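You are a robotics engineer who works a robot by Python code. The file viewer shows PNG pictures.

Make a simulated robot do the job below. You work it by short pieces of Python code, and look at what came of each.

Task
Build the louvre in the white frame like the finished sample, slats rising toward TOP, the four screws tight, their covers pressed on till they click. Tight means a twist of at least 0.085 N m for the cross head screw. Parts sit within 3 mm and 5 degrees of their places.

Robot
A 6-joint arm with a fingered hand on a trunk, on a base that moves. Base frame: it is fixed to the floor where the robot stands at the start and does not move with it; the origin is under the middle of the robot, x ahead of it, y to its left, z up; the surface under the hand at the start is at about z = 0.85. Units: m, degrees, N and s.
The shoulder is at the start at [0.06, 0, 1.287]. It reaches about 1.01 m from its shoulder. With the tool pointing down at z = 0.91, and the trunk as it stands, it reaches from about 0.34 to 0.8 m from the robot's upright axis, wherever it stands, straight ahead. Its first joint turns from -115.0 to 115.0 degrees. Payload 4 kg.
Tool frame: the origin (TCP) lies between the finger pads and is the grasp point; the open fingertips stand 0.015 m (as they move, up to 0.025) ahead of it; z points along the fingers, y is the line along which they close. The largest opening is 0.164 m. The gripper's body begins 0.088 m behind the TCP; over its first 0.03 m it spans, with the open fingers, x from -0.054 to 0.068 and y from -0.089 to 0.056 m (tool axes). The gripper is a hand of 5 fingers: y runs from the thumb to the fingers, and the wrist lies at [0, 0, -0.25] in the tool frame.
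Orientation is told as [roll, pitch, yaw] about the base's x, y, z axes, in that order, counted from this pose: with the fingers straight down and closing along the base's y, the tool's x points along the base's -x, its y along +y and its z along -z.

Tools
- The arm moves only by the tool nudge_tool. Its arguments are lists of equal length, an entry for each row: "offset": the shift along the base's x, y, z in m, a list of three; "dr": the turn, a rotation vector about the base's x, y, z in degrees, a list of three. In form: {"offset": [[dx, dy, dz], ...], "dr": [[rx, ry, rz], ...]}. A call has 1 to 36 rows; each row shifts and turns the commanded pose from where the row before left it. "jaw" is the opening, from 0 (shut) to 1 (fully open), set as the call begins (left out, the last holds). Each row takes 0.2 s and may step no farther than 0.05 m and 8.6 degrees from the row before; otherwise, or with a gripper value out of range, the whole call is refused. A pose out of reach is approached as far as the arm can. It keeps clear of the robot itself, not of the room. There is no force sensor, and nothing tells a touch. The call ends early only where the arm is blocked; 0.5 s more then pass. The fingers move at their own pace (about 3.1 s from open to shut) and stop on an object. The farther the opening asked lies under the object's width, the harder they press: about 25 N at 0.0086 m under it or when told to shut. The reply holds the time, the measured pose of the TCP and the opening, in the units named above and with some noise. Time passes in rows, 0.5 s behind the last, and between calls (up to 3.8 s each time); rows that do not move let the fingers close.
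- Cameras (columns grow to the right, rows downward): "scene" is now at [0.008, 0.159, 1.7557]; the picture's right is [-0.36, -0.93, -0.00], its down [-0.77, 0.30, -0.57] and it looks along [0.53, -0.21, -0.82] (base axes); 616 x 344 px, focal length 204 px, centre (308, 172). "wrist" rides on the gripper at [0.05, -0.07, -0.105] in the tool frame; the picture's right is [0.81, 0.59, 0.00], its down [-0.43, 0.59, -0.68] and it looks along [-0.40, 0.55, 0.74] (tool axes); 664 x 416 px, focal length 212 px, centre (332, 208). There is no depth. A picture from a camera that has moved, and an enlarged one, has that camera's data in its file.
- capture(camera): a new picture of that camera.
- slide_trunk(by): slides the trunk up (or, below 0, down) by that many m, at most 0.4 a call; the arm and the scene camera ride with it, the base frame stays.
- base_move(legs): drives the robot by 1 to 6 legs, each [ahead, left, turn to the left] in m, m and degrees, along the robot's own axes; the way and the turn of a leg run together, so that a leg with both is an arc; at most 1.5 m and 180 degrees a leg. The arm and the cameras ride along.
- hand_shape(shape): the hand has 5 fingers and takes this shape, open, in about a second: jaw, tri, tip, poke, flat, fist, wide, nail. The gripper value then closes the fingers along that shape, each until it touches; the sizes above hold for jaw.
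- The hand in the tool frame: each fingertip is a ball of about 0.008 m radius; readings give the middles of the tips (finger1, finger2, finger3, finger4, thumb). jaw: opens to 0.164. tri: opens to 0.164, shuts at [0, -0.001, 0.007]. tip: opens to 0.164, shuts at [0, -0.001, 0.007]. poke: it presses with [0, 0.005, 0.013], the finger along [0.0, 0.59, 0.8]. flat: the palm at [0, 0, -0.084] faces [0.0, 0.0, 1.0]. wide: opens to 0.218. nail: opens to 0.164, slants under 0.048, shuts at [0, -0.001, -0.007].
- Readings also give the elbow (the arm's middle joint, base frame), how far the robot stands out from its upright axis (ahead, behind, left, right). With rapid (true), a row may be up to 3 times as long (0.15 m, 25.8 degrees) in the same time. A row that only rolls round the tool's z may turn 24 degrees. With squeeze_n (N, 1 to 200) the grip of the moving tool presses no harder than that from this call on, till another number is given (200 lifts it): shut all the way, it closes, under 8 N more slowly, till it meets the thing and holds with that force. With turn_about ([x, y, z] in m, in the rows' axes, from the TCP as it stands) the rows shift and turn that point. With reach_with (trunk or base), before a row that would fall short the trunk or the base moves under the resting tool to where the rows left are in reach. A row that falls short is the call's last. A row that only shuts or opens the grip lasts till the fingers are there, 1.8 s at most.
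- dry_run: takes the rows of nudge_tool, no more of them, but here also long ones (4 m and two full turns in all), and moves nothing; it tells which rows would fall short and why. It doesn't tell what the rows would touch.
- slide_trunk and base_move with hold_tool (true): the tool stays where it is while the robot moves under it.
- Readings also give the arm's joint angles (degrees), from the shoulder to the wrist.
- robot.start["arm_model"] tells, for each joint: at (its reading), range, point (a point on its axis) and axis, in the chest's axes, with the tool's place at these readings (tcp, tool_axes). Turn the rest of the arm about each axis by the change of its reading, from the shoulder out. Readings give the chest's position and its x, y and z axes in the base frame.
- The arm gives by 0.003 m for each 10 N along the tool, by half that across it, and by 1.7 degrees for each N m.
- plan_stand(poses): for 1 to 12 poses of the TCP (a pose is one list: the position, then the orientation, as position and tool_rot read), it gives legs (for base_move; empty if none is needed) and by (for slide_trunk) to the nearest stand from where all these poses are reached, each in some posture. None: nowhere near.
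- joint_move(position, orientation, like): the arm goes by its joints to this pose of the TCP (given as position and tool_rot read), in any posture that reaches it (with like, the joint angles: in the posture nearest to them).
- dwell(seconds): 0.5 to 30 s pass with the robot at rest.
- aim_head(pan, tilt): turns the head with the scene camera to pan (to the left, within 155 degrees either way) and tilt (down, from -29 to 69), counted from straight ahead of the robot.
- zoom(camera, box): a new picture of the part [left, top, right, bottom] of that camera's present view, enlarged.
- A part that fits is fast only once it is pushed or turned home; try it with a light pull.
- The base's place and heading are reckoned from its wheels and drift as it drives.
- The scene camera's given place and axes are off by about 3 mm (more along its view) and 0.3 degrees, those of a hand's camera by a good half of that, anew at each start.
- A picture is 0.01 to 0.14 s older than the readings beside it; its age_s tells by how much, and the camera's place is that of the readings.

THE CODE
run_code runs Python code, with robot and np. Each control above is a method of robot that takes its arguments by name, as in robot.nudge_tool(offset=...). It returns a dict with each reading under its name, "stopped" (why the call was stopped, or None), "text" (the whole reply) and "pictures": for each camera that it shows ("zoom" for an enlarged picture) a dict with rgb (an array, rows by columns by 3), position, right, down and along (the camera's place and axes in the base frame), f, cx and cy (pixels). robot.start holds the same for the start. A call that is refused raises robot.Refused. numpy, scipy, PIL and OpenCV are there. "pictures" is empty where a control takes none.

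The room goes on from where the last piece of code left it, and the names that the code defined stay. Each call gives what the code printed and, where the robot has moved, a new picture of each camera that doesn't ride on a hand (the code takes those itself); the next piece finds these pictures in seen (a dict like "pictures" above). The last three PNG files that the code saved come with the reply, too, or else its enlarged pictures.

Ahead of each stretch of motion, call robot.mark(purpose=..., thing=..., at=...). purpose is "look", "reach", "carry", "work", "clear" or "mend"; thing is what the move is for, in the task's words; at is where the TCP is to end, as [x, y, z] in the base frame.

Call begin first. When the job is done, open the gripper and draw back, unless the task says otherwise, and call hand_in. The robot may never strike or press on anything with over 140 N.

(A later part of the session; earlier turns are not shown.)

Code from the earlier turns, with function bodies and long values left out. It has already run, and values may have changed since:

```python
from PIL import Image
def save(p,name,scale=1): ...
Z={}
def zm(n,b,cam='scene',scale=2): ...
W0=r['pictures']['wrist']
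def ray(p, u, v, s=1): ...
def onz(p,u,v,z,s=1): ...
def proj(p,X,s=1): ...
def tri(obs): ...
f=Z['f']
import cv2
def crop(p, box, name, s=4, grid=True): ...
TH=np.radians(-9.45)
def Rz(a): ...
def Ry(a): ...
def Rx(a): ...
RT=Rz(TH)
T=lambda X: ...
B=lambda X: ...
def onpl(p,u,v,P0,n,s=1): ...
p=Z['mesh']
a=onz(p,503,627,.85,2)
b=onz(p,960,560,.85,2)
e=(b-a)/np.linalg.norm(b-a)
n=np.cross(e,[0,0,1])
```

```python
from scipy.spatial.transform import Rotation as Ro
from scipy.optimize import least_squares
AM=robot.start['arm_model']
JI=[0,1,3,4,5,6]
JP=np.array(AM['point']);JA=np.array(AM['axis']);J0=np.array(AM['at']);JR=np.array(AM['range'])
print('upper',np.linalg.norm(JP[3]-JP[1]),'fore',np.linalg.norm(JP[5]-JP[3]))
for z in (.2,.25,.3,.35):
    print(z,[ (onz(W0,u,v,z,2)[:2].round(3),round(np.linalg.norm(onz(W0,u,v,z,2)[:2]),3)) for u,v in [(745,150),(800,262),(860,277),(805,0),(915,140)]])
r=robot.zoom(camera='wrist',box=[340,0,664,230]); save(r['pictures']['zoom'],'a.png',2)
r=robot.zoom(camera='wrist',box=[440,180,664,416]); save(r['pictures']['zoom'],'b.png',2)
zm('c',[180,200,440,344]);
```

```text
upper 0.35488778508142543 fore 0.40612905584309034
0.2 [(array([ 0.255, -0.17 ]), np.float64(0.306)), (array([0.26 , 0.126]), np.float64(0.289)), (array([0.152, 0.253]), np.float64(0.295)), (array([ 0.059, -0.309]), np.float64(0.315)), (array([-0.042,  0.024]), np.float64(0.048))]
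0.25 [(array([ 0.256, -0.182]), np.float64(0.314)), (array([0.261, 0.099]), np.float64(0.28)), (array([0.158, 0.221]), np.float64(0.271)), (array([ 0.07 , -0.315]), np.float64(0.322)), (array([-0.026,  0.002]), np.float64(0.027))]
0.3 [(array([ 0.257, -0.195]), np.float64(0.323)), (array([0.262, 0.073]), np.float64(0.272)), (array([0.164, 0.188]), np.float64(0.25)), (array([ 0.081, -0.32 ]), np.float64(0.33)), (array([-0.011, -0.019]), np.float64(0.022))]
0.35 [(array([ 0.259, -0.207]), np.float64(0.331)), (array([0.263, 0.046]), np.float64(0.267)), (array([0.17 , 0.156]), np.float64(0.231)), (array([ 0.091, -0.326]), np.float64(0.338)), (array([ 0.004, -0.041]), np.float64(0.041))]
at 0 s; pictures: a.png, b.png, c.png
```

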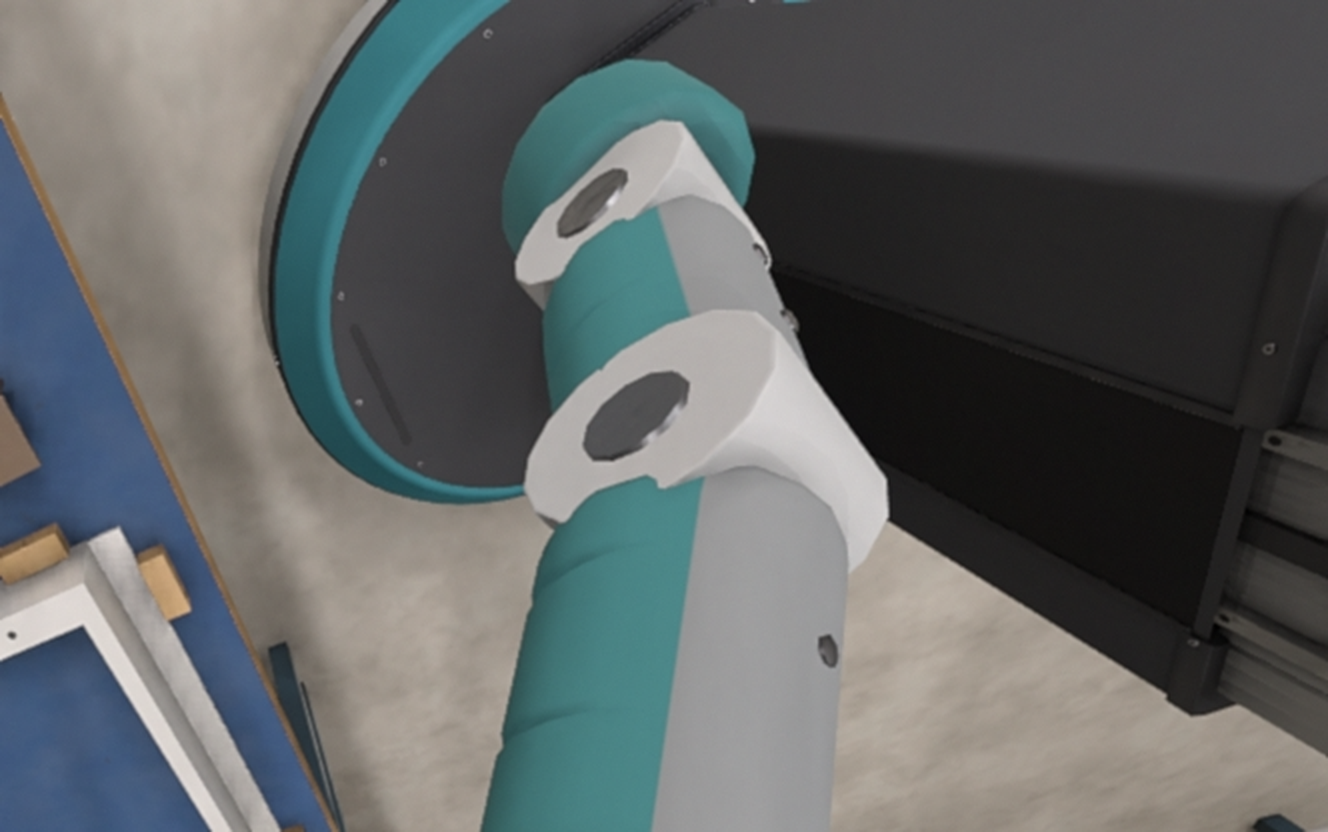

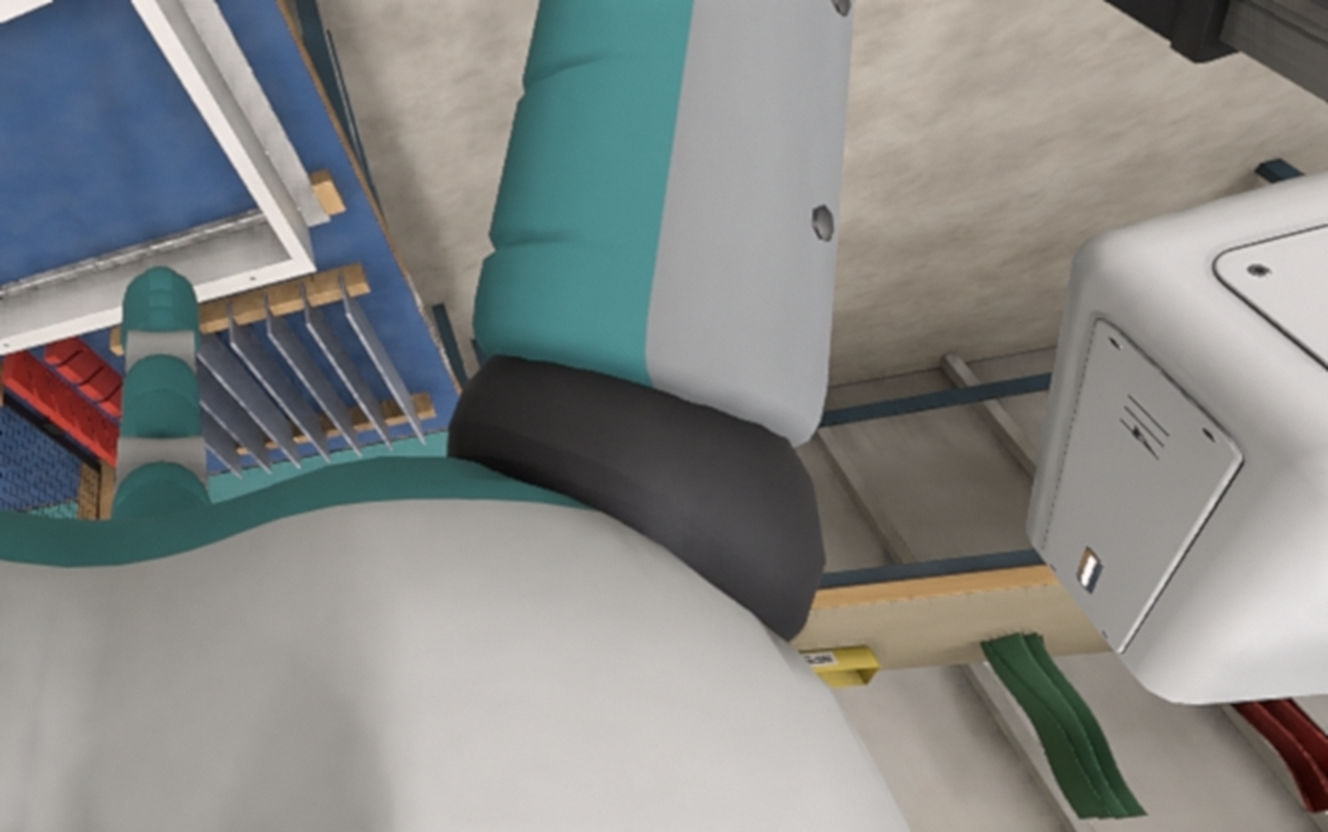

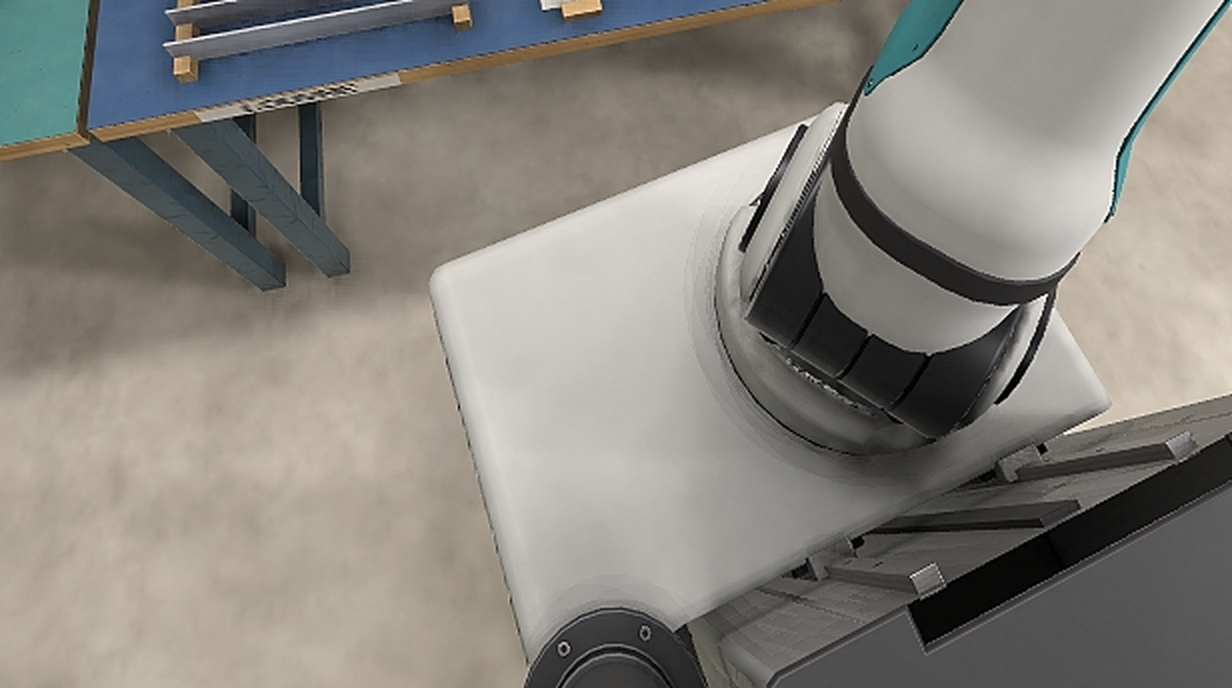

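```python
wb=r['pictures']['zoom']; c=Z['c']
print(tri([ray(c,432,272,2),ray(wb,1175,700,2)]))
for z in (1.15,1.17,1.19): print(z,onz(c,432,272,z,2),onz(c,838,102,z,2),onz(c,1112,405,z,2))
for x in (.15,.17,.19): print(x,[onpl(wb,u,v,[x,0,0],np.array([1,0,0]),2) for u,v in [(1078,258),(1028,535),(1175,700)]])
print('leg',T(onz(c,350,272,0,2)),T(onz(c,330,278,0,2)))
for x in (-.08,-.06,-.04):print(x,[onpl(W0,u,v,[x,0,0],np.array([1,0,0]),2) for u,v in [(1275,237),(1240,388),(1015,150)]])
for z in (1.45,1.5,1.55): print(z,onz(c,930,650,z,2),onz(c,1230,470,z,2))
```

```text
(array([0.1593, 0.2056, 1.1791]), [np.float64(0.0013126488161691369), np.float64(0.0013126488161691397)])
1.15 [0.1683 0.2082 1.15  ] [ 0.1745 -0.0681  1.15  ] [-0.0347 -0.1239  1.15  ]
1.17 [0.163  0.2066 1.17  ] [ 0.169  -0.0606  1.17  ] [-0.0333 -0.1145  1.17  ]
1.19 [0.1577 0.205  1.19  ] [ 0.1635 -0.0531  1.19  ] [-0.0319 -0.1052  1.19  ]
0.15 [array([ 0.15  , -0.0659,  1.0919]), array([0.15  , 0.2824, 1.0919]), array([0.15  , 0.2468, 1.1744])]
0.17 [array([ 0.17  , -0.1212,  1.1153]), array([0.17  , 0.1739, 1.1153]), array([0.17  , 0.1437, 1.1852])]
0.19 [array([ 0.19  , -0.1765,  1.1387]), array([0.19  , 0.0653, 1.1387]), array([0.19  , 0.0406, 1.1959])]
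leg [0.4454 0.5134 0.    ] [0.4425 0.5475 0.    ]
-0.08 [array([-0.08  ,  0.0066,  0.8573]), array([-0.08  ,  0.219 ,  0.8591]), array([-0.08  ,  0.011 ,  0.4751])]
-0.06 [array([-0.06  , -0.0174,  0.8788]), array([-0.06  ,  0.1832,  0.8804]), array([-0.06  , -0.0133,  0.5177])]
-0.04 [array([-0.04  , -0.0415,  0.9002]), array([-0.04  ,  0.1473,  0.9018]), array([-0.04  , -0.0376,  0.5604])]
1.45 [-0.0413  0.0923  1.45  ] [-0.0378 -0.0036  1.45  ]
1.5 [-0.0333  0.1032  1.5   ] [-0.0303  0.023   1.5   ]
1.55 [-0.0252  0.1141  1.55  ] [-0.0228  0.0496  1.55  ]
at 0 s; pictures: none, as the robot has not moved
```

```python
p=zm('fr',[315,130,365,160]); crop(p,(200,20,460,250),'a.png',4); print(p['f'])
p=zm('fl',[275,132,325,162]); crop(p,(60,60,320,300),'b.png',4)
r=robot.zoom(camera='wrist',box=[250,200,390,300]); Z['wl']=r['pictures']['zoom']; save(Z['wl'],'c.png',2)
```

```text
2334.9
at 0 s; pictures: fl.png, b.png, c.png
```

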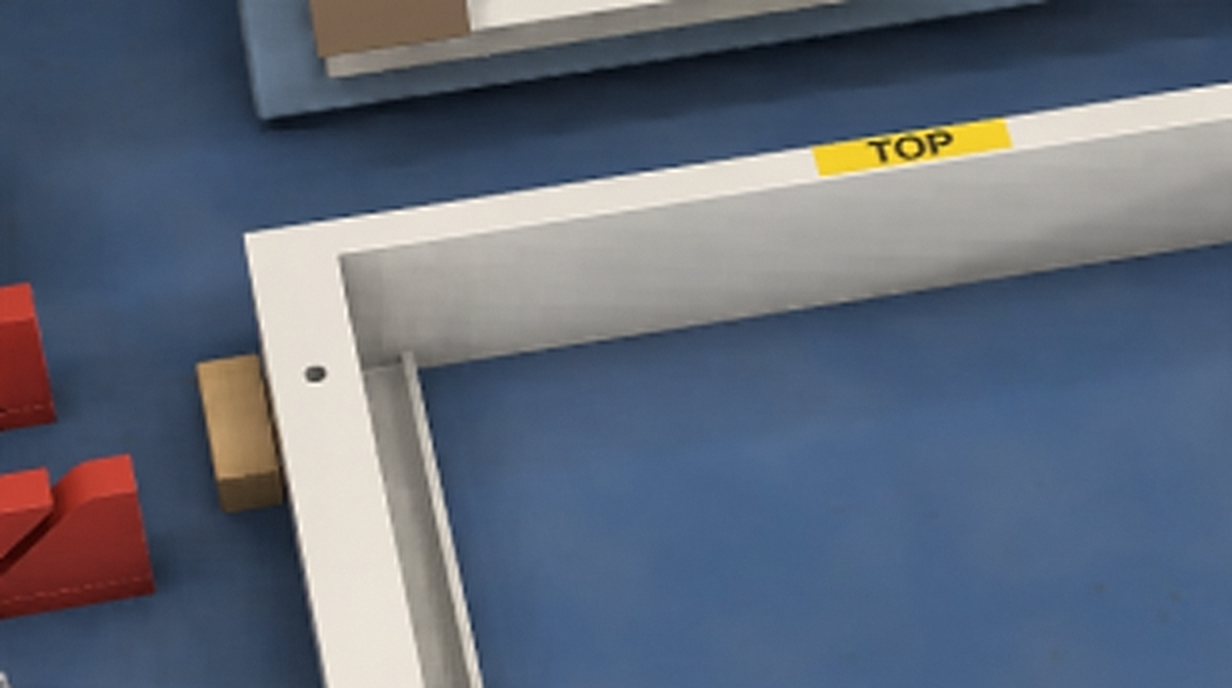

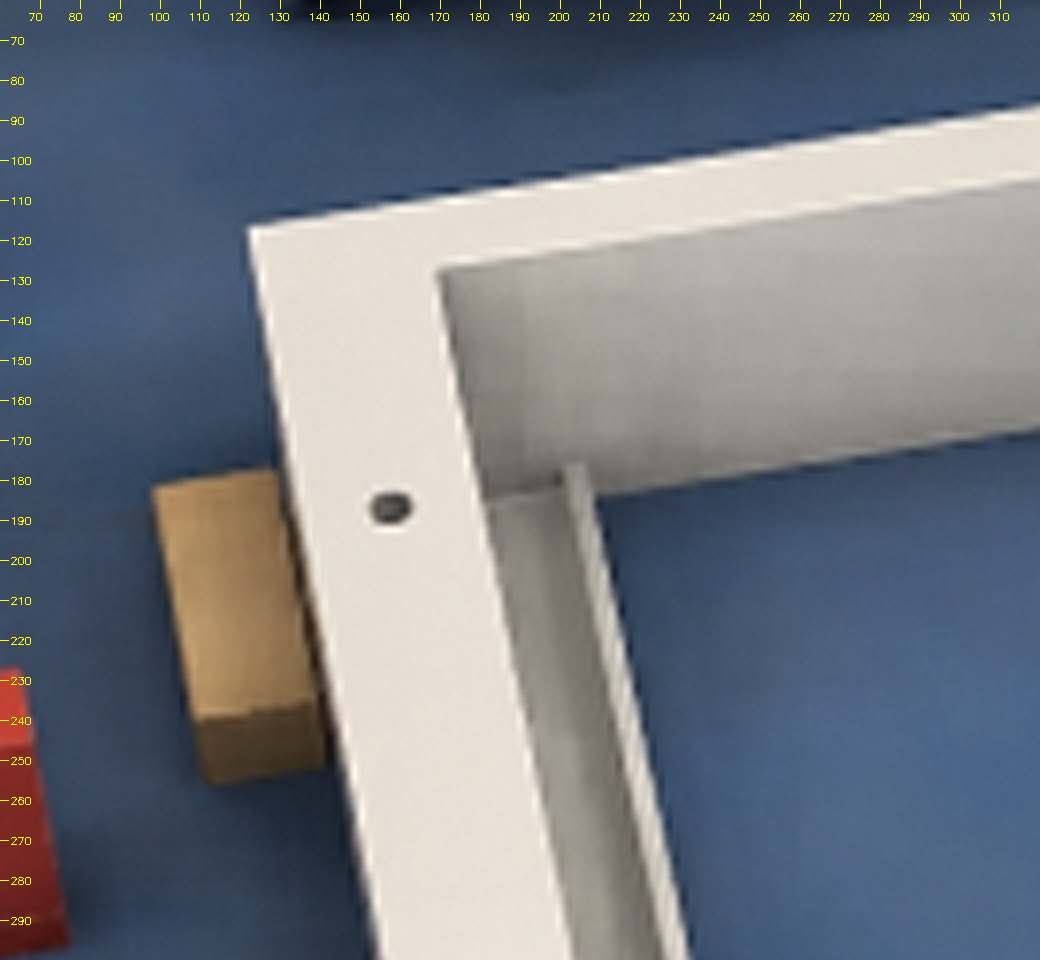

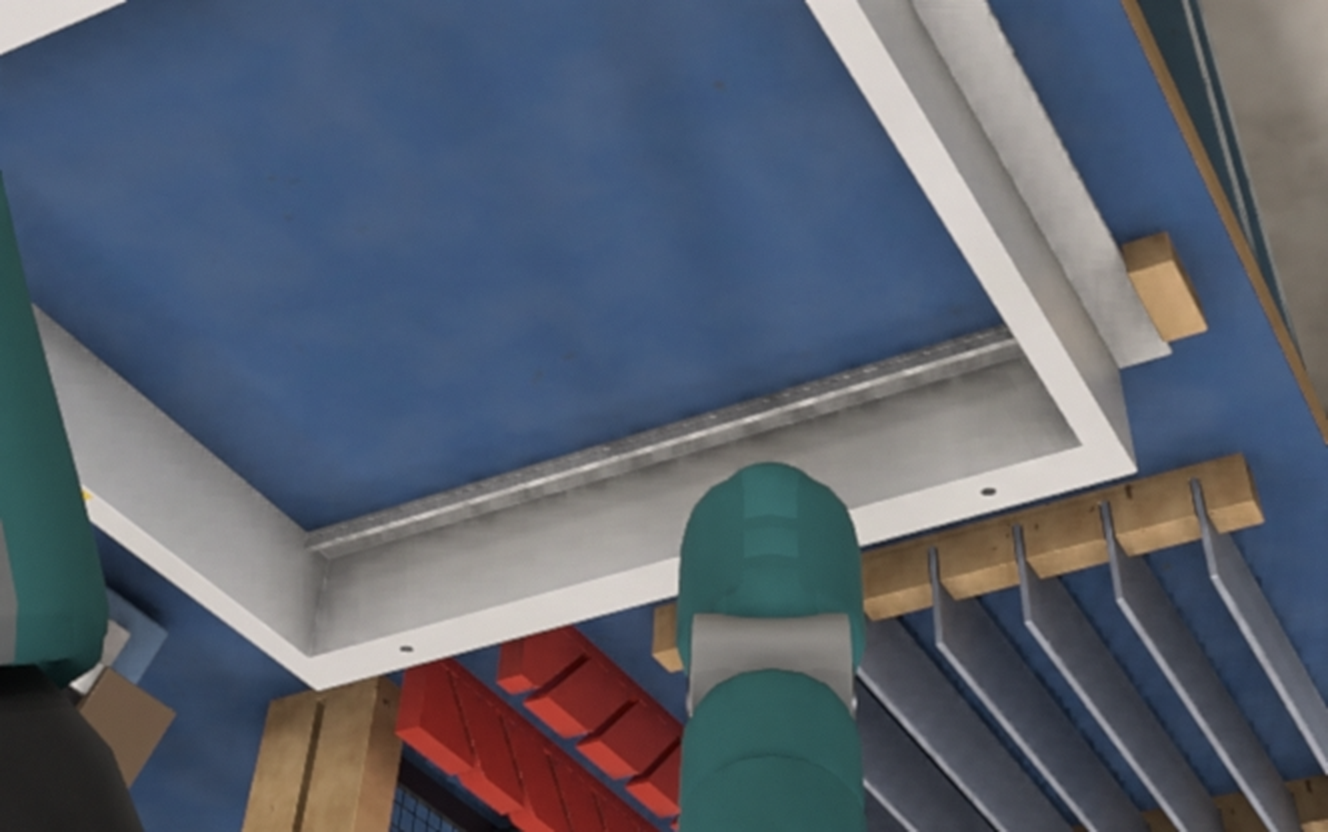

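```python
p=Z['fl']; U=B([1,0,0]);V=B([0,1,0])
a=onz(p,209,184,.85); print('base',T(a))
for q in [(170,127.5),(201.5,176),(206,175.5),(200,181.5),(182,184.5)]: print(q,T(onpl(p,*q,a,U)))
p=Z['fr']; crop(p,(150,20,460,250),'a.png',4)
def FK(q,base=(0,0,0),dz=0):
    # q: 7 angles; base=(x,y,heading deg)
    Rm=np.eye(3);t=np.zeros(3);pts=[]
    for i in JI:
        pts.append(Rm@JP[i]+t)
        Ri=Ro.from_rotvec(JA[i]/np.linalg.norm(JA[i])*np.radians(q[i]-J0[i])).as_matrix()
        t=t+Rm@(JP[i]-Ri@JP[i]);Rm=Rm@Ri
    P=Rm@np.array(AM['tcp'])+t; Rt=Rm@np.array(AM['tool_axes']).T
    Rb=Rz(np.radians(base[2]));o=np.array([base[0],base[1],1.287+dz])
    return Rb@P+o,Rb@Rt,[Rb@x+o for x in pts]
def IK(P,Rt,base,dz,q0=None):
    best=None
    seeds=[q0] if q0 is not None else [[0,40,0,100,0,40,s] for s in(-120,0,120)]+[[0,40,0,100,a,60,s] for s in(-120,0,120) for a in (-80,80)]+[[0,40,0,100,0,-40,0]]
    for s in seeds:
        def fn(x):
            q=np.zeros(7);q[JI]=x;p_,R_,_=FK(q,base,dz)
            return np.r_[p_-P,0.2*Ro.from_matrix(R_@Rt.T).as_rotvec()]
        x0=np.clip(np.array(s,float)[JI],JR[JI,0]+.01,JR[JI,1]-.01)
        o=least_squares(fn,x0,bounds=(JR[JI,0],JR[JI,1]),max_nfev=60)
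        e=np.linalg.norm(o.fun)
        if best is None or e<best[0]-1e-5: q=np.zeros(7);q[JI]=o.x;best=(e,q)
        if e<1e-4:break
    return best
R0=np.diag([-1.,1,-1])
d2r=np.radians
Rslat=Rz(d2r(-90))@R0   # table axes; tool y=+u
for u0,dz in [(0.28,.1),(0.30,.175),(0.33,.1),(0.33,.175),(0.35,.15)]:
    print(u0,dz)
    bs=(u0,0,0)
    for nm,P,Rm in [('ins7 pre',[.766+.035,-.038,.893+.035],Ry(d2r(45))@Rslat),('ins7',[.766,-.038,.89],Ry(d2r(45))@Rslat),('ins1',[.515,-.038,.89],Ry(d2r(45))@Rslat),('pick1',[.455,.351,.89],Rslat),('combL',[.627,.103,.9],R0),('combR',[.627,-.178,.9],R0)]:
        e,q=IK(np.array(P),Rm,bs,dz);print('  ',nm,round(e,4),q.round(0))
```

```text
base [0.785 0.092 0.85 ]
(170, 127.5) [0.785  0.1085 0.8959]
(201.5, 176) [0.785  0.0954 0.8569]
(206, 175.5) [0.785  0.0931 0.8568]
(200, 181.5) [0.785  0.0965 0.8529]
(182, 184.5) [0.785  0.1058 0.8528]
0.28 0.1
   ins7 pre 0.0061 [ 3. 81.  0. 62. -2. 81. -2.]
   ins7 0.0 [ 4. 84.  0. 64. -3. 77. -2.]
   ins1 0.0 [  6.  70.   0. 114.  -7.  41.   1.]
   pick1 0.0 [-72.  58.   0. 121.   2.   2.  70.]
   combL 0.0 [-20.  55.   0. 131.  -0.  -6. -70.]
   combR 0.0 [  32.   55.    0.  126.   -0.   -2. -122.]
0.3 0.175
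   ins7 pre 0.0 [ 4. 92.  0. 52. -3. 81. -2.]
   ins7 0.0 [ 4. 94.  0. 56. -3. 75. -2.]
   ins1 0.0 [  7.  82.   0. 106.  -8.  37.   2.]
   pick1 0.0 [-75.  70.   0. 113.  -1.  -3.  76.]
   combL 0.0 [-21.  69.   0. 124.  -0. -14. -69.]
   combR 0.0 [  34.   69.    0.  120.    0.   -8. -124.]
0.33 0.1
   ins7 pre 0.0 [ 4. 76.  0. 73. -3. 75. -2.]
   ins7 0.0 [ 4. 79.  0. 77. -3. 69. -2.]
   ins1 0.0 [  7.  70.   0. 121.  -9.  34.   2.]
   pick1 0.0 [-79.  57.   0. 123. 147.   0. -67.]
   combL 0.0 [-23.  56.   0. 137.  -0. -13. -66.]
   combR 0.0 [  37.   55.    0.  132.    0.   -8. -127.]
0.33 0.175
   ins7 pre 0.0 [ 4. 88.  0. 62. -3. 75. -2.]
   ins7 0.0 [ 4. 91.  0. 65. -3. 69. -2.]
   ins1 0.0 [  7.  83.   0. 110.  -9.  33.   3.]
   pick1 0.0 [-79.  70.   0. 114.  -1.  -4.  80.]
   combL 0.0 [-23.  70.   0. 128.  -0. -18. -67.]
   combR 0.0 [  37.   69.    0.  123.    0.  -12. -127.]
0.35 0.15
   ins7 pre 0.0 [ 4. 82.  0. 72. -3. 71. -2.]
   ins7 0.0 [ 4. 85.  0. 74. -3. 66. -2.]
   ins1 0.0 [  8.  79.   0. 116. -11.  30.   4.]
   pick1 0.0 [-83.  66.   0. 117.  -1.  -3.  83.]
   combL 0.0 [-25.  66.   0. 133.  -0. -19. -65.]
   combR 0.0 [  39.   65.    0.  128.    0.  -13. -129.]
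at 0 s; pictures: a.png
```

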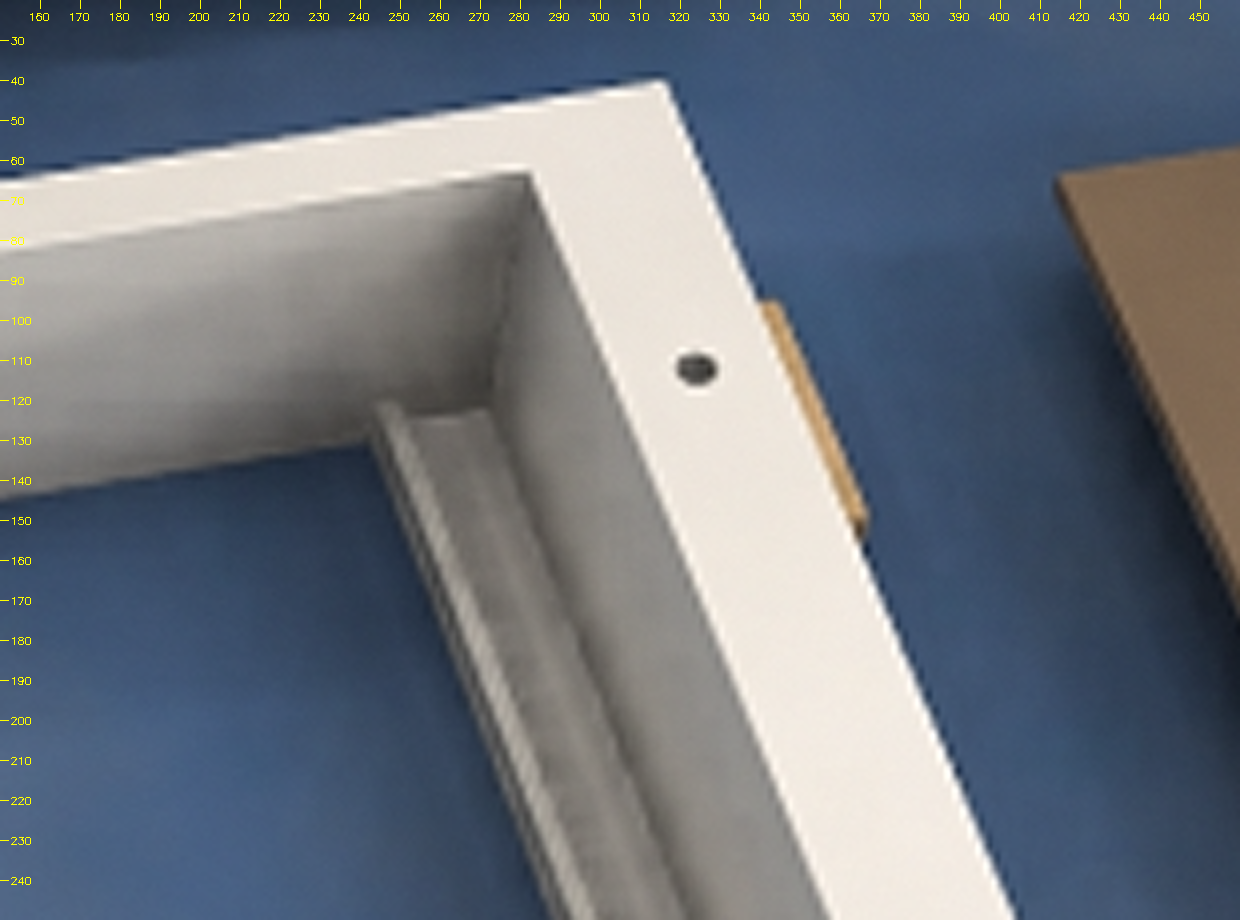

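```python
for cam in ('wrist','scene'):
    for i in range(3):
        r=robot.capture(camera=cam);p=r['pictures'][cam];print(cam,p['position'],p['along'],p['right'])
print({k:v for k,v in r.items() if k!='pictures'})
for u0,v0,dz in [(0.15,0,0),(0.15,0,-.1),(0.2,0,0),(0.2,0,-.1),(0.2,-.03,.1)]:
    print(u0,v0,dz)
    bs=(u0,v0,9.45)
    L=[('pickN',[.729,.324,.89],Rslat),('pickF',[.792,.342,.89],Ry(d2r(-10))@Rslat),('combL',[.627,.103,.91],R0),('combR',[.627,-.178,.91],Rz(d2r(-90))@Ry(d2r(-10))@Rslat),('pick1',[.455,.351,.89],Rslat)]
    L+=[('ins%d'%k,[.515+.04177*(k-1)+.035,-.038,.928],Ry(d2r(45))@Rslat) for k in (1,3,4)]
    for nm,P,Rm in L:
        e,q=IK(np.array(P),Rm,bs,dz);print('  ',nm,round(e,4),q.round(0))
```

```text
wrist [ 0.2808 -0.4275  1.2447] [ 0.398   0.5474 -0.7361] [-0.8085  0.5884  0.0004]
wrist [ 0.2808 -0.4275  1.2447] [ 0.398   0.5474 -0.7361] [-0.8085  0.5884  0.0004]
wrist [ 0.2808 -0.4275  1.2447] [ 0.398   0.5474 -0.7361] [-0.8085  0.5884  0.0004]
scene [0.008  0.159  1.7557] [ 0.5315 -0.2055 -0.8217] [-0.3608 -0.9326 -0.0001]
scene [0.008  0.159  1.7557] [ 0.5315 -0.2055 -0.8217] [-0.3608 -0.9326 -0.0001]
scene [0.008  0.159  1.7557] [ 0.5315 -0.2055 -0.8217] [-0.3608 -0.9326 -0.0001]
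{'stopped': None, 'text': 'taken', 'taken': ''}
0.15 0 0
   pickN 0.0 [-22.  60.   0.  81.   0.  39.  31.]
   pickF 0.0 [-22.  64.   0.  74.  -9.  34.  39.]
   combL 0.0 [ -3.  41.   0. 120.   0.  19. -78.]
   combR 0.0 [ 29.  42.   0. 117. -30.  19.  99.]
   pick1 0.0 [-45.  43.   0. 120.   0.  16.  54.]
   ins1 0.0 [15. 56.  0. 99. -4. 70. -2.]
   ins3 0.0003 [14. 64.  0. 80. -3. 81. -3.]
   ins4 0.0152 [14. 65.  0. 75. -3. 81. -3.]
0.15 0 -0.1
   pickN 0.0 [-22.  48.   0.  86.   0.  46.  31.]
   pickF 0.0 [-22.  52.   0.  79.  -8.  41.  37.]
   combL 0.0 [ -3.  26.   0. 123.   0.  31. -78.]
   combR 0.0 [ 29.  28.   0. 121. -19.  29.  88.]
   pick1 0.0 [-45.  28.   0. 125.   0.  27.  54.]
   ins1 0.0 [ 15.  42.   0. 104.  -4.  78.  -3.]
   ins3 0.0184 [14. 48.  0. 91. -3. 81. -3.]
   ins4 0.0319 [14. 50.  0. 85. -3. 81. -3.]
0.2 0 0
   pickN 0.0 [-24.  55.   0.  92.   0.  33.  34.]
   pickF 0.0 [-25.  58.   0.  85. -12.  29.  44.]
   combL 0.0 [ -5.  38.   0. 129.   0.  14. -76.]
   combR 0.0 [ 31.  39.   0. 126. -40.  15. 107.]
   pick1 0.0 [-51.  42.   0. 125.   0.  13.  60.]
   ins1 0.0 [ 15.  52.   0. 109.  -5.  64.  -2.]
   ins3 0.0 [14. 59.  0. 92. -4. 74. -3.]
   ins4 0.0 [14. 63.  0. 82. -3. 80. -3.]
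0.2 0 -0.1
   pickN 0.0 [-24.  43.   0.  96.   0.  41.  34.]
   pickF 0.0 [-25.  47.   0.  89.  -9.  36.  41.]
   combL 0.0 [ -5.  21.   0. 132.   0.  27. -76.]
   combR 0.0 [ 31.  23.   0. 129. -22.  26.  88.]
   pick1 0.0 [-51.  25.   0. 129.   0.  25.  60.]
   ins1 0.0 [ 15.  38.   0. 114.  -4.  73.  -3.]
   ins3 0.0022 [14. 46.  0. 98. -4. 81. -3.]
   ins4 0.0158 [14. 48.  0. 92. -3. 81. -3.]
0.2 -0.03 0.1
   pickN 0.0 [-27.  70.   0.  79.   0.  30.  36.]
   pickF 0.0 [-27.  74.   0.  72. -13.  27.  48.]
   combL 0.0 [ -9.  55.   0. 120.   0.   6. -72.]
   combR 0.0 [ 27.  55.   0. 120. -79.  10. 151.]
   pick1 0.0 [-53.  59.   0. 113.   0.   8.  62.]
   ins1 0.0 [ 12.  67.   0. 100.  -2.  58.  -1.]
   ins3 0.0 [11. 73.  0. 83. -1. 70. -1.]
   ins4 0.0 [11. 77.  0. 72. -1. 76. -1.]
at 0 s; pictures: none, as the robot has not moved
```

```python
from scipy.spatial.transform import Slerp
from scipy.interpolate import CubicSpline, PchipInterpolator
def rotof(r): return Ro.from_euler('xyz',r['tool_rot'],degrees=True).as_matrix()@R0
class St: pass
S=St(); S.log=[]; S.pics=[]
def upd(r,reset=False):
    S.r=r; S.P=np.array(r['position']); S.R=rotof(r)
    if reset: S.cP=S.P.copy(); S.cR=S.R.copy()
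def rep(r=None):
    r=r or S.r
    print('t',r['clock'],'stopped',r['stopped'],'| TCP(table)',T(r['position']),'cmd-meas mm',(T(S.cP-S.P)*1000).round(1),'rot err',np.degrees(T(Ro.from_matrix(S.cR@S.R.T).as_rotvec())).round(2),'w',r['gripper_width'],'q',np.round(r['joint angles']),'chest z',r['chest position'][2])
robot.mark(purpose='reach',thing='red slat holder (near one)',at=[0.517,-0.39,1.14])
r=robot.base_move(legs=[[0.187,-0.031,0]]); upd(r,True); rep()
r=robot.hand_shape(shape='tri'); upd(r,True); rep(); print(r['text'])
```

```text
t 1.9 stopped None | TCP(table) [ 0.5757 -0.2968  1.1418] cmd-meas mm [0. 0. 0.] rot err [0. 0. 0.] w 0.164 q [  53.   12.    0.  118.    0.   50. -143.] chest z 1.2871
t 2.8 stopped None | TCP(table) [ 0.5775 -0.2965  1.1408] cmd-meas mm [0. 0. 0.] rot err [0. 0. 0.] w 0.164 q [  53.   13.    0.  118.    0.   50. -143.] chest z 1.2867
clock: 2.8
position: [0.521, -0.3873, 1.1408]
tool_rot: [0.0, 0.0, -0.1]
gripper_width: 0.164
shape: tri
fingertips: [[0.1103, -0.0364, -0.0079], [0.0532, 0.0734, 0.0074], [-0.0532, 0.0725, 0.0068], [-0.1097, -0.036, -0.0083], [0.0, -0.0898, 0.0065]]
joint angles: [53.0, 12.6, 0.0, 117.8, 0.0, 49.7, -142.9]
elbow: [0.321, -0.1185, 1.6243]
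trunk travel left (down, up): [-0.815, 0.175]
robot x, y, heading: [0.1869, -0.0275, 0.4]
stands out: [0.454, 0.336, 0.308, 0.457]
chest position: [0.1912, -0.03, 1.2867]
chest axes: [[1.0, 0.0009, -0.0006], [-0.0009, 1.0, 0.0003], [0.0006, -0.0003, 1.0]]
head pan, tilt: [-21.1, 55.2]
at 3 s; pictures: scene
```

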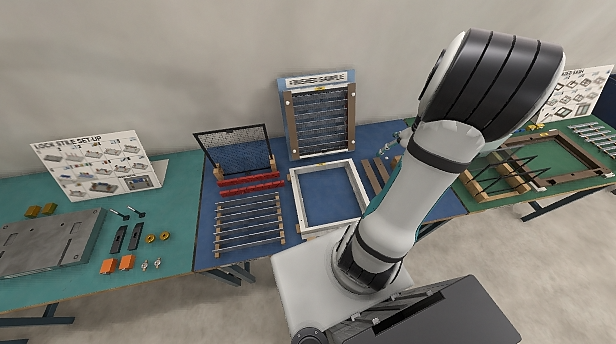

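```python
from scipy.ndimage import map_coordinates, gaussian_filter1d
def cap(cam):
    p=robot.capture(camera=cam)['pictures'][cam]; p['cam']=cam; return p
def shot(full,X=None,pad=4,box=None,maxz=6):
    cam=full['cam'];H,W=full['rgb'].shape[:2]
    if box is None:
        q=proj(full,np.atleast_2d(X)); lo=q.min(0)-pad;hi=q.max(0)+pad
        c=(lo+hi)/2; w=max(hi[0]-lo[0],(hi[1]-lo[1])*W/H,W/maxz); w=min(w,W); h=w*H/W
        c=np.clip(c,[w/2,h/2],[W-w/2,H-h/2]); box=[c[0]-w/2,c[1]-h/2,c[0]+w/2,c[1]+h/2]
    p=robot.zoom(camera=cam,box=[float(b) for b in box])['pictures']['zoom']; p['cam']=cam; return p
def edgepts(p,A,Bp,n=20,w=5,ch=None,sign=0,thr=6):
    # search the edge near the projected segment A-B. returns 2D points (continuous px)
    im=p['rgb'].astype(float); g=im@np.array(ch if ch is not None else [.33,.34,.33])
    H,W=g.shape; out=[]
    X=np.linspace(A,Bp,n); ok=((X-p['position'])@p['along'])>0.01
    q=proj(p,X); e=proj(p,X+(np.array(Bp)-A)*1e-3)-q; e/=np.linalg.norm(e,axis=1)[:,None]
    s=np.arange(-w-2,w+2.01,.25)
    for qi,ei,o in zip(q,e,ok):
        if not o or not(w+3<qi[0]<W-w-3 and w+3<qi[1]<H-w-3): continue
        nn=np.array([-ei[1],ei[0]]); pr=0
        for t in(-2,-1,0,1,2):
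            xy=qi+ei*t+np.outer(s,nn); pr=pr+map_coordinates(g,[xy[:,1]-.5,xy[:,0]-.5],order=1,mode='nearest')/5
        d=gaussian_filter1d(pr,3,order=1)*4; d=np.abs(d) if sign==0 else d*sign
        k=8+np.argmax(d[8:-8])
        if d[k]<thr or k<=8 or k>=len(s)-9: continue
        dk=(d[k-1]-d[k+1])/(2*(d[k-1]-2*d[k]+d[k+1])-1e-9)
        out.append(qi+nn*(s[k]+dk*.25))
    return np.array(out).reshape(-1,2)
def linres(p,A,Bp,pts):
    # px distance of pts from the projected 3D line
    o=np.array(p['position']);n=np.cross(A-o,Bp-o)
    a,b,c=n@p['right'],n@p['down'],n@p['along']
    return (a*(pts[:,0]-p['cx'])+b*(pts[:,1]-p['cy'])+c*p['f'])/np.hypot(a,b)
def draw(p,segs,name,s=2,pts=None,col=(0,255,0),box=None):
    im=cv2.resize(p['rgb'],None,fx=s,fy=s,interpolation=cv2.INTER_CUBIC)
    for A,Bp in segs:
        X=np.linspace(A,Bp,60);X=X[((X-p['position'])@p['along'])>0.01]
        for q in proj(p,X,s) if len(X) else []:
            if abs(q).max()<5000: cv2.circle(im,(int(q[0]),int(q[1])),1,col,-1)
    if pts is not None:
        for q in pts: cv2.circle(im,(int(q[0]*s),int(q[1]*s)),2,(255,0,255),-1)
    if box is not None: im=im[box[1]*s:box[3]*s,box[0]*s:box[2]*s]
    Image.fromarray(im).save(name)
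def adj(p,x):
    # camera corrected by x: shift (right,down,along; m) and turn (rad) in its own axes
    M=np.array([p['right'],p['down'],p['along']]).T; U_,_,Vt=np.linalg.svd(M);M=U_@Vt
    q=dict(p);q['position']=np.array(p['position'])+M@x[:3];M2=M@Ro.from_rotvec(x[3:6]).as_matrix()
    q['right'],q['down'],q['along']=M2.T; return q
# frame model: pose (x,y,yaw,ztop), dims (inner u half, inner v half, outer u half, outer v half)
def fr_segs(pose,dm):
    iu,iv,ou,ov=dm[:4]; Rm=Rz(pose[2]);o=np.array([pose[0],pose[1],pose[3]])
    out=[]
    for a,b in((iu,iv),(ou,ov)):
        c=[[-a,-b,0],[a,-b,0],[a,b,0],[-a,b,0]]
        out+=[(o+Rm@c[i],o+Rm@c[(i+1)%4]) for i in range(4)]
    return out   # right, far, left, near (inner), then the same (outer)
FD=np.array([.1573,.1473,.1685,.169])
c0=B([.6277,-.0382,0]);FP=np.array([c0[0],c0[1],TH,.896])
sc=cap('scene'); print(sc['position'],sc['along'])
pf=shot(sc,[s[0] for s in fr_segs(FP,FD)]); draw(pf,fr_segs(FP,FD),'a.png')
pc=shot(sc,B([[.72,.5,.85],[.8,.16,.89],[.72,.16,.85],[.8,.5,.89]])); save(pc,'b.png',2)
wr=cap('wrist'); save(wr,'c.png',2); A1=dict(sc=sc,pf=pf,pc=pc,wr=wr)
```

```text
[0.1983 0.129  1.7557] [ 0.5317 -0.205  -0.8217]
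at 3 s; pictures: a.png, b.png, c.png
```

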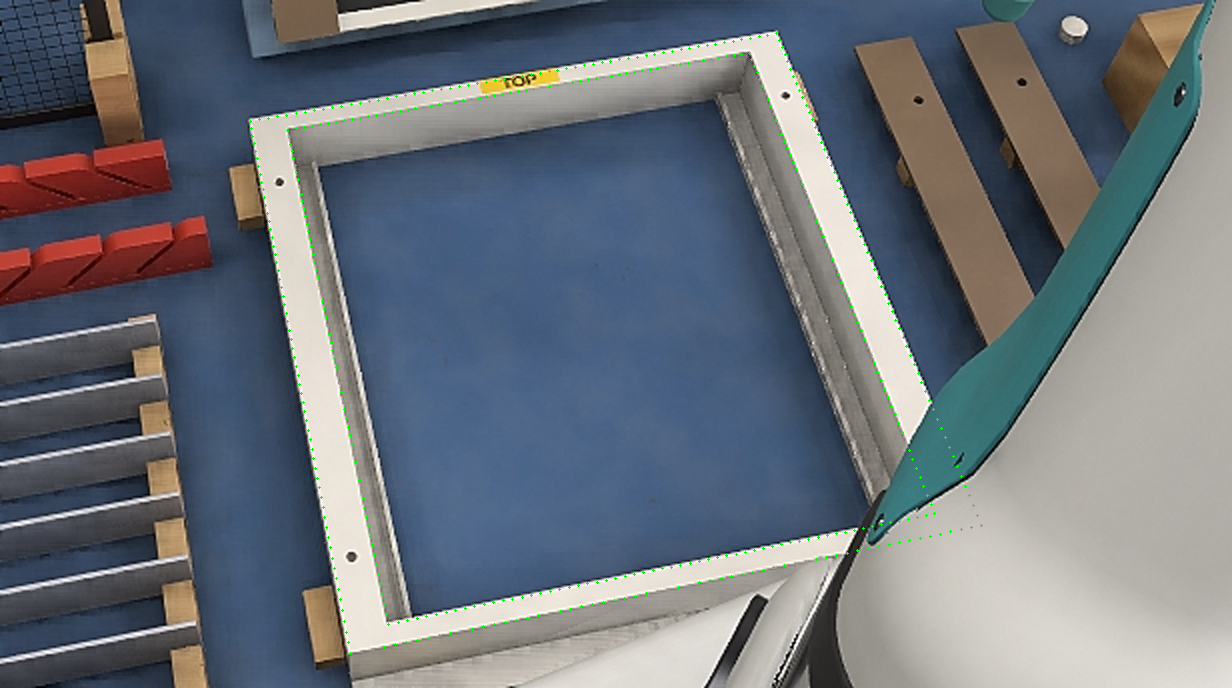

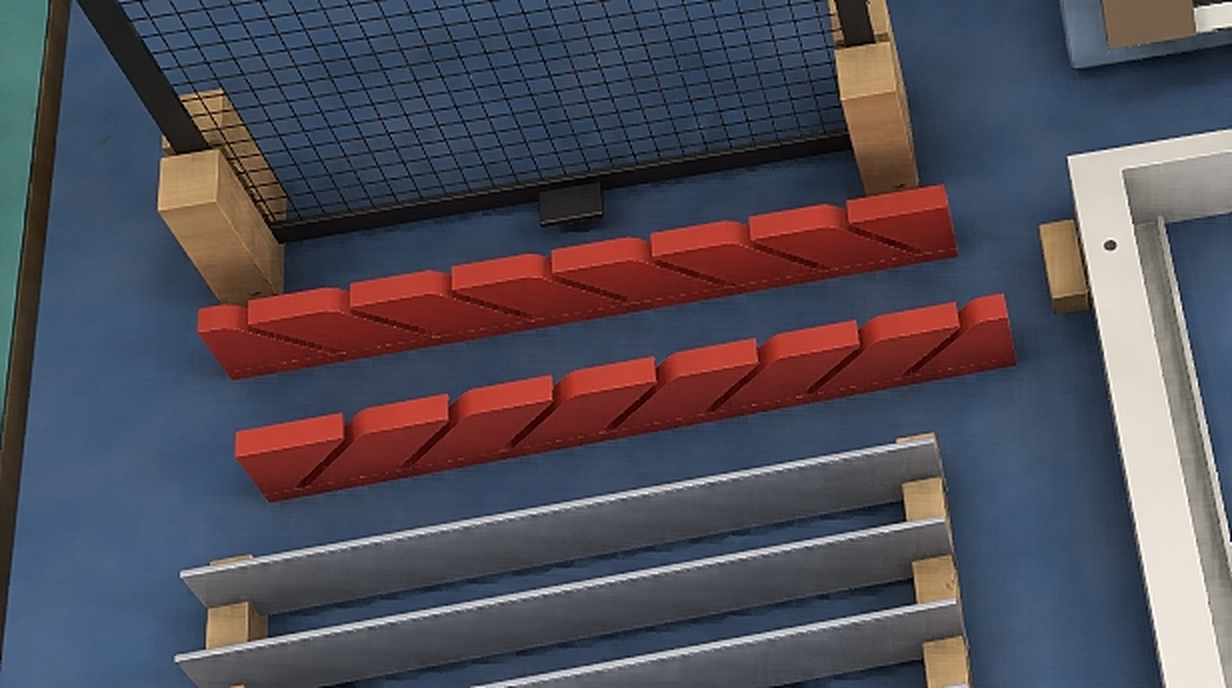

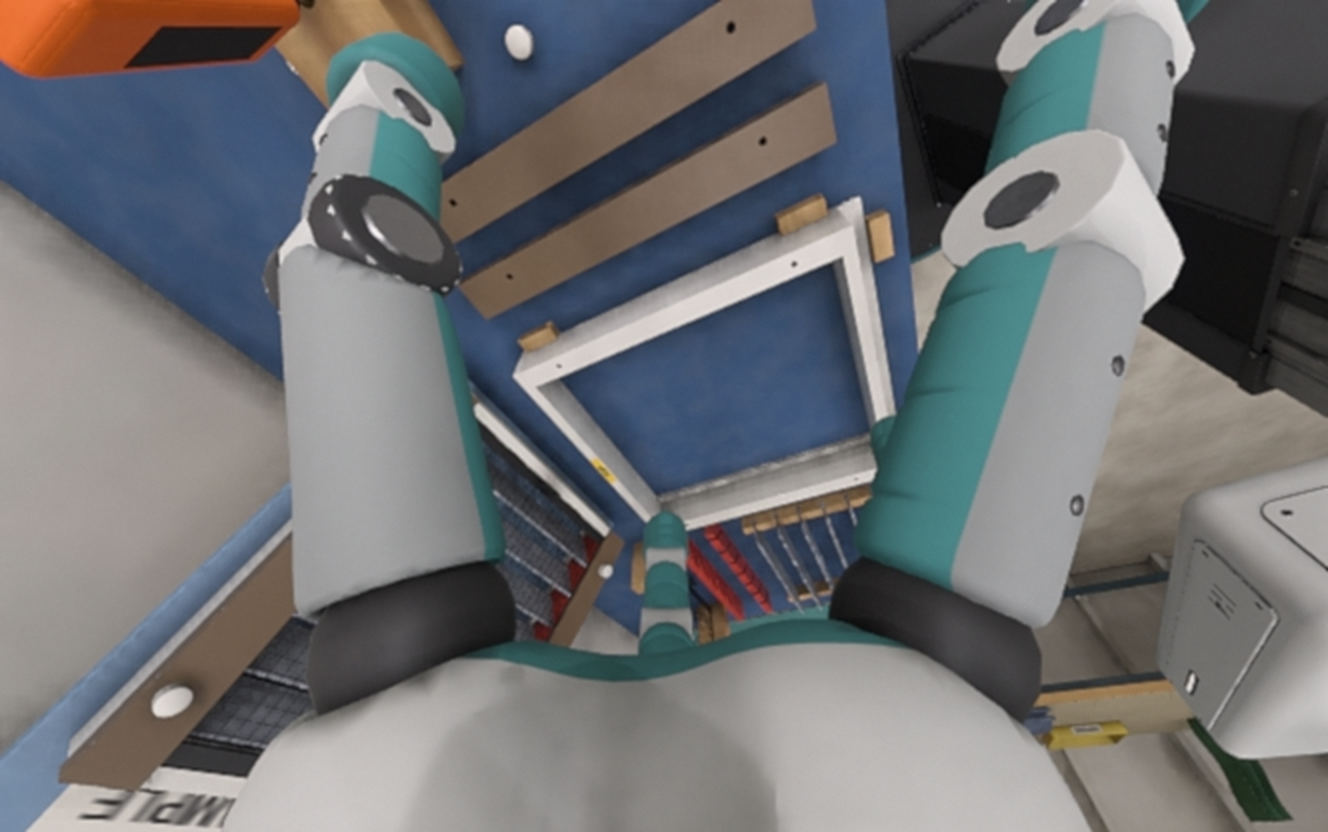

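```python
def fr_obs(p,pose,dm,w=5,corr=None):
    pp=adj(p,corr) if corr is not None else p
    out=[]
    for i,(A,Bp) in enumerate(fr_segs(pose,dm)):
        d=Bp-A; A2=A+d*.02;B2=Bp-d*.02
        # seen from above, segments run counter-clockwise; the white top lies outside the inner, inside the outer ones
        sg=1 if i<4 else -1
        pts=edgepts(pp,A2,B2,n=40,w=w,ch=[.6,.4,0],sign=sg,thr=5)
        if len(pts):
            # the top must be bright beside the edge
            e=proj(pp,(A+Bp)/2+d*1e-3)-proj(pp,(A+Bp)/2); e/=np.linalg.norm(e); nn=np.array([-e[1],e[0]])*sg
            q=pts+nn*2.5; rgb=p['rgb'][np.clip(q[:,1].astype(int),0,p['rgb'].shape[0]-1),np.clip(q[:,0].astype(int),0,p['rgb'].shape[1]-1)].astype(int)
            pts=pts[(rgb.min(1)>165)]
        if len(pts)>=4: out.append((i,pts))
    return out
wf=shot(wr,[s[0] for s in fr_segs(FP,FD)]); A1['wf']=wf
f['cam']='scene'
OBS=[]
for p in (f,pf,wf):
    o=fr_obs(p,FP,FD,w=6); OBS.append((p,o)); print([(i,len(q),round(float(np.median(linres(p,*fr_segs(FP,FD)[i],q))),2),round(float(np.std(linres(p,*fr_segs(FP,FD)[i],q))),2)) for i,q in o])
draw(wf,fr_segs(FP,FD),'a.png',pts=np.vstack([q for i,q in OBS[2][1]]))
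A1['drv']=shot(wr,box=[0,0,200,125]); A1['str']=shot(wr,box=[200,0,460,163]); save(A1['str'],'b.png',2)
A1['smp']=shot(wr,box=[0,160,340,400]); save(A1['smp'],'c.png',2)
```

```text
[(0, 39, 0.52, 0.05), (1, 27, 0.02, 0.11), (2, 40, 0.38, 0.18), (3, 40, -0.46, 0.05), (4, 36, 0.73, 0.87), (5, 19, 0.59, 0.09), (6, 40, 0.93, 0.24), (7, 40, 0.08, 0.06)]
[(0, 36, 0.56, 0.24), (1, 33, 0.7, 0.1), (2, 40, 0.51, 0.18), (3, 37, -0.94, 0.7), (4, 32, 0.76, 0.67), (5, 34, 1.37, 0.08), (6, 40, 1.04, 0.24), (7, 32, -0.39, 0.19)]
[(0, 40, -1.98, 1.04), (1, 30, -0.43, 0.59), (2, 35, 1.09, 0.35), (3, 29, 1.41, 0.85), (4, 40, -1.31, 1.6), (5, 29, 0.58, 0.6), (6, 32, 1.88, 0.4), (7, 28, 2.44, 1.83)]
at 3 s; pictures: a.png, b.png, c.png
```

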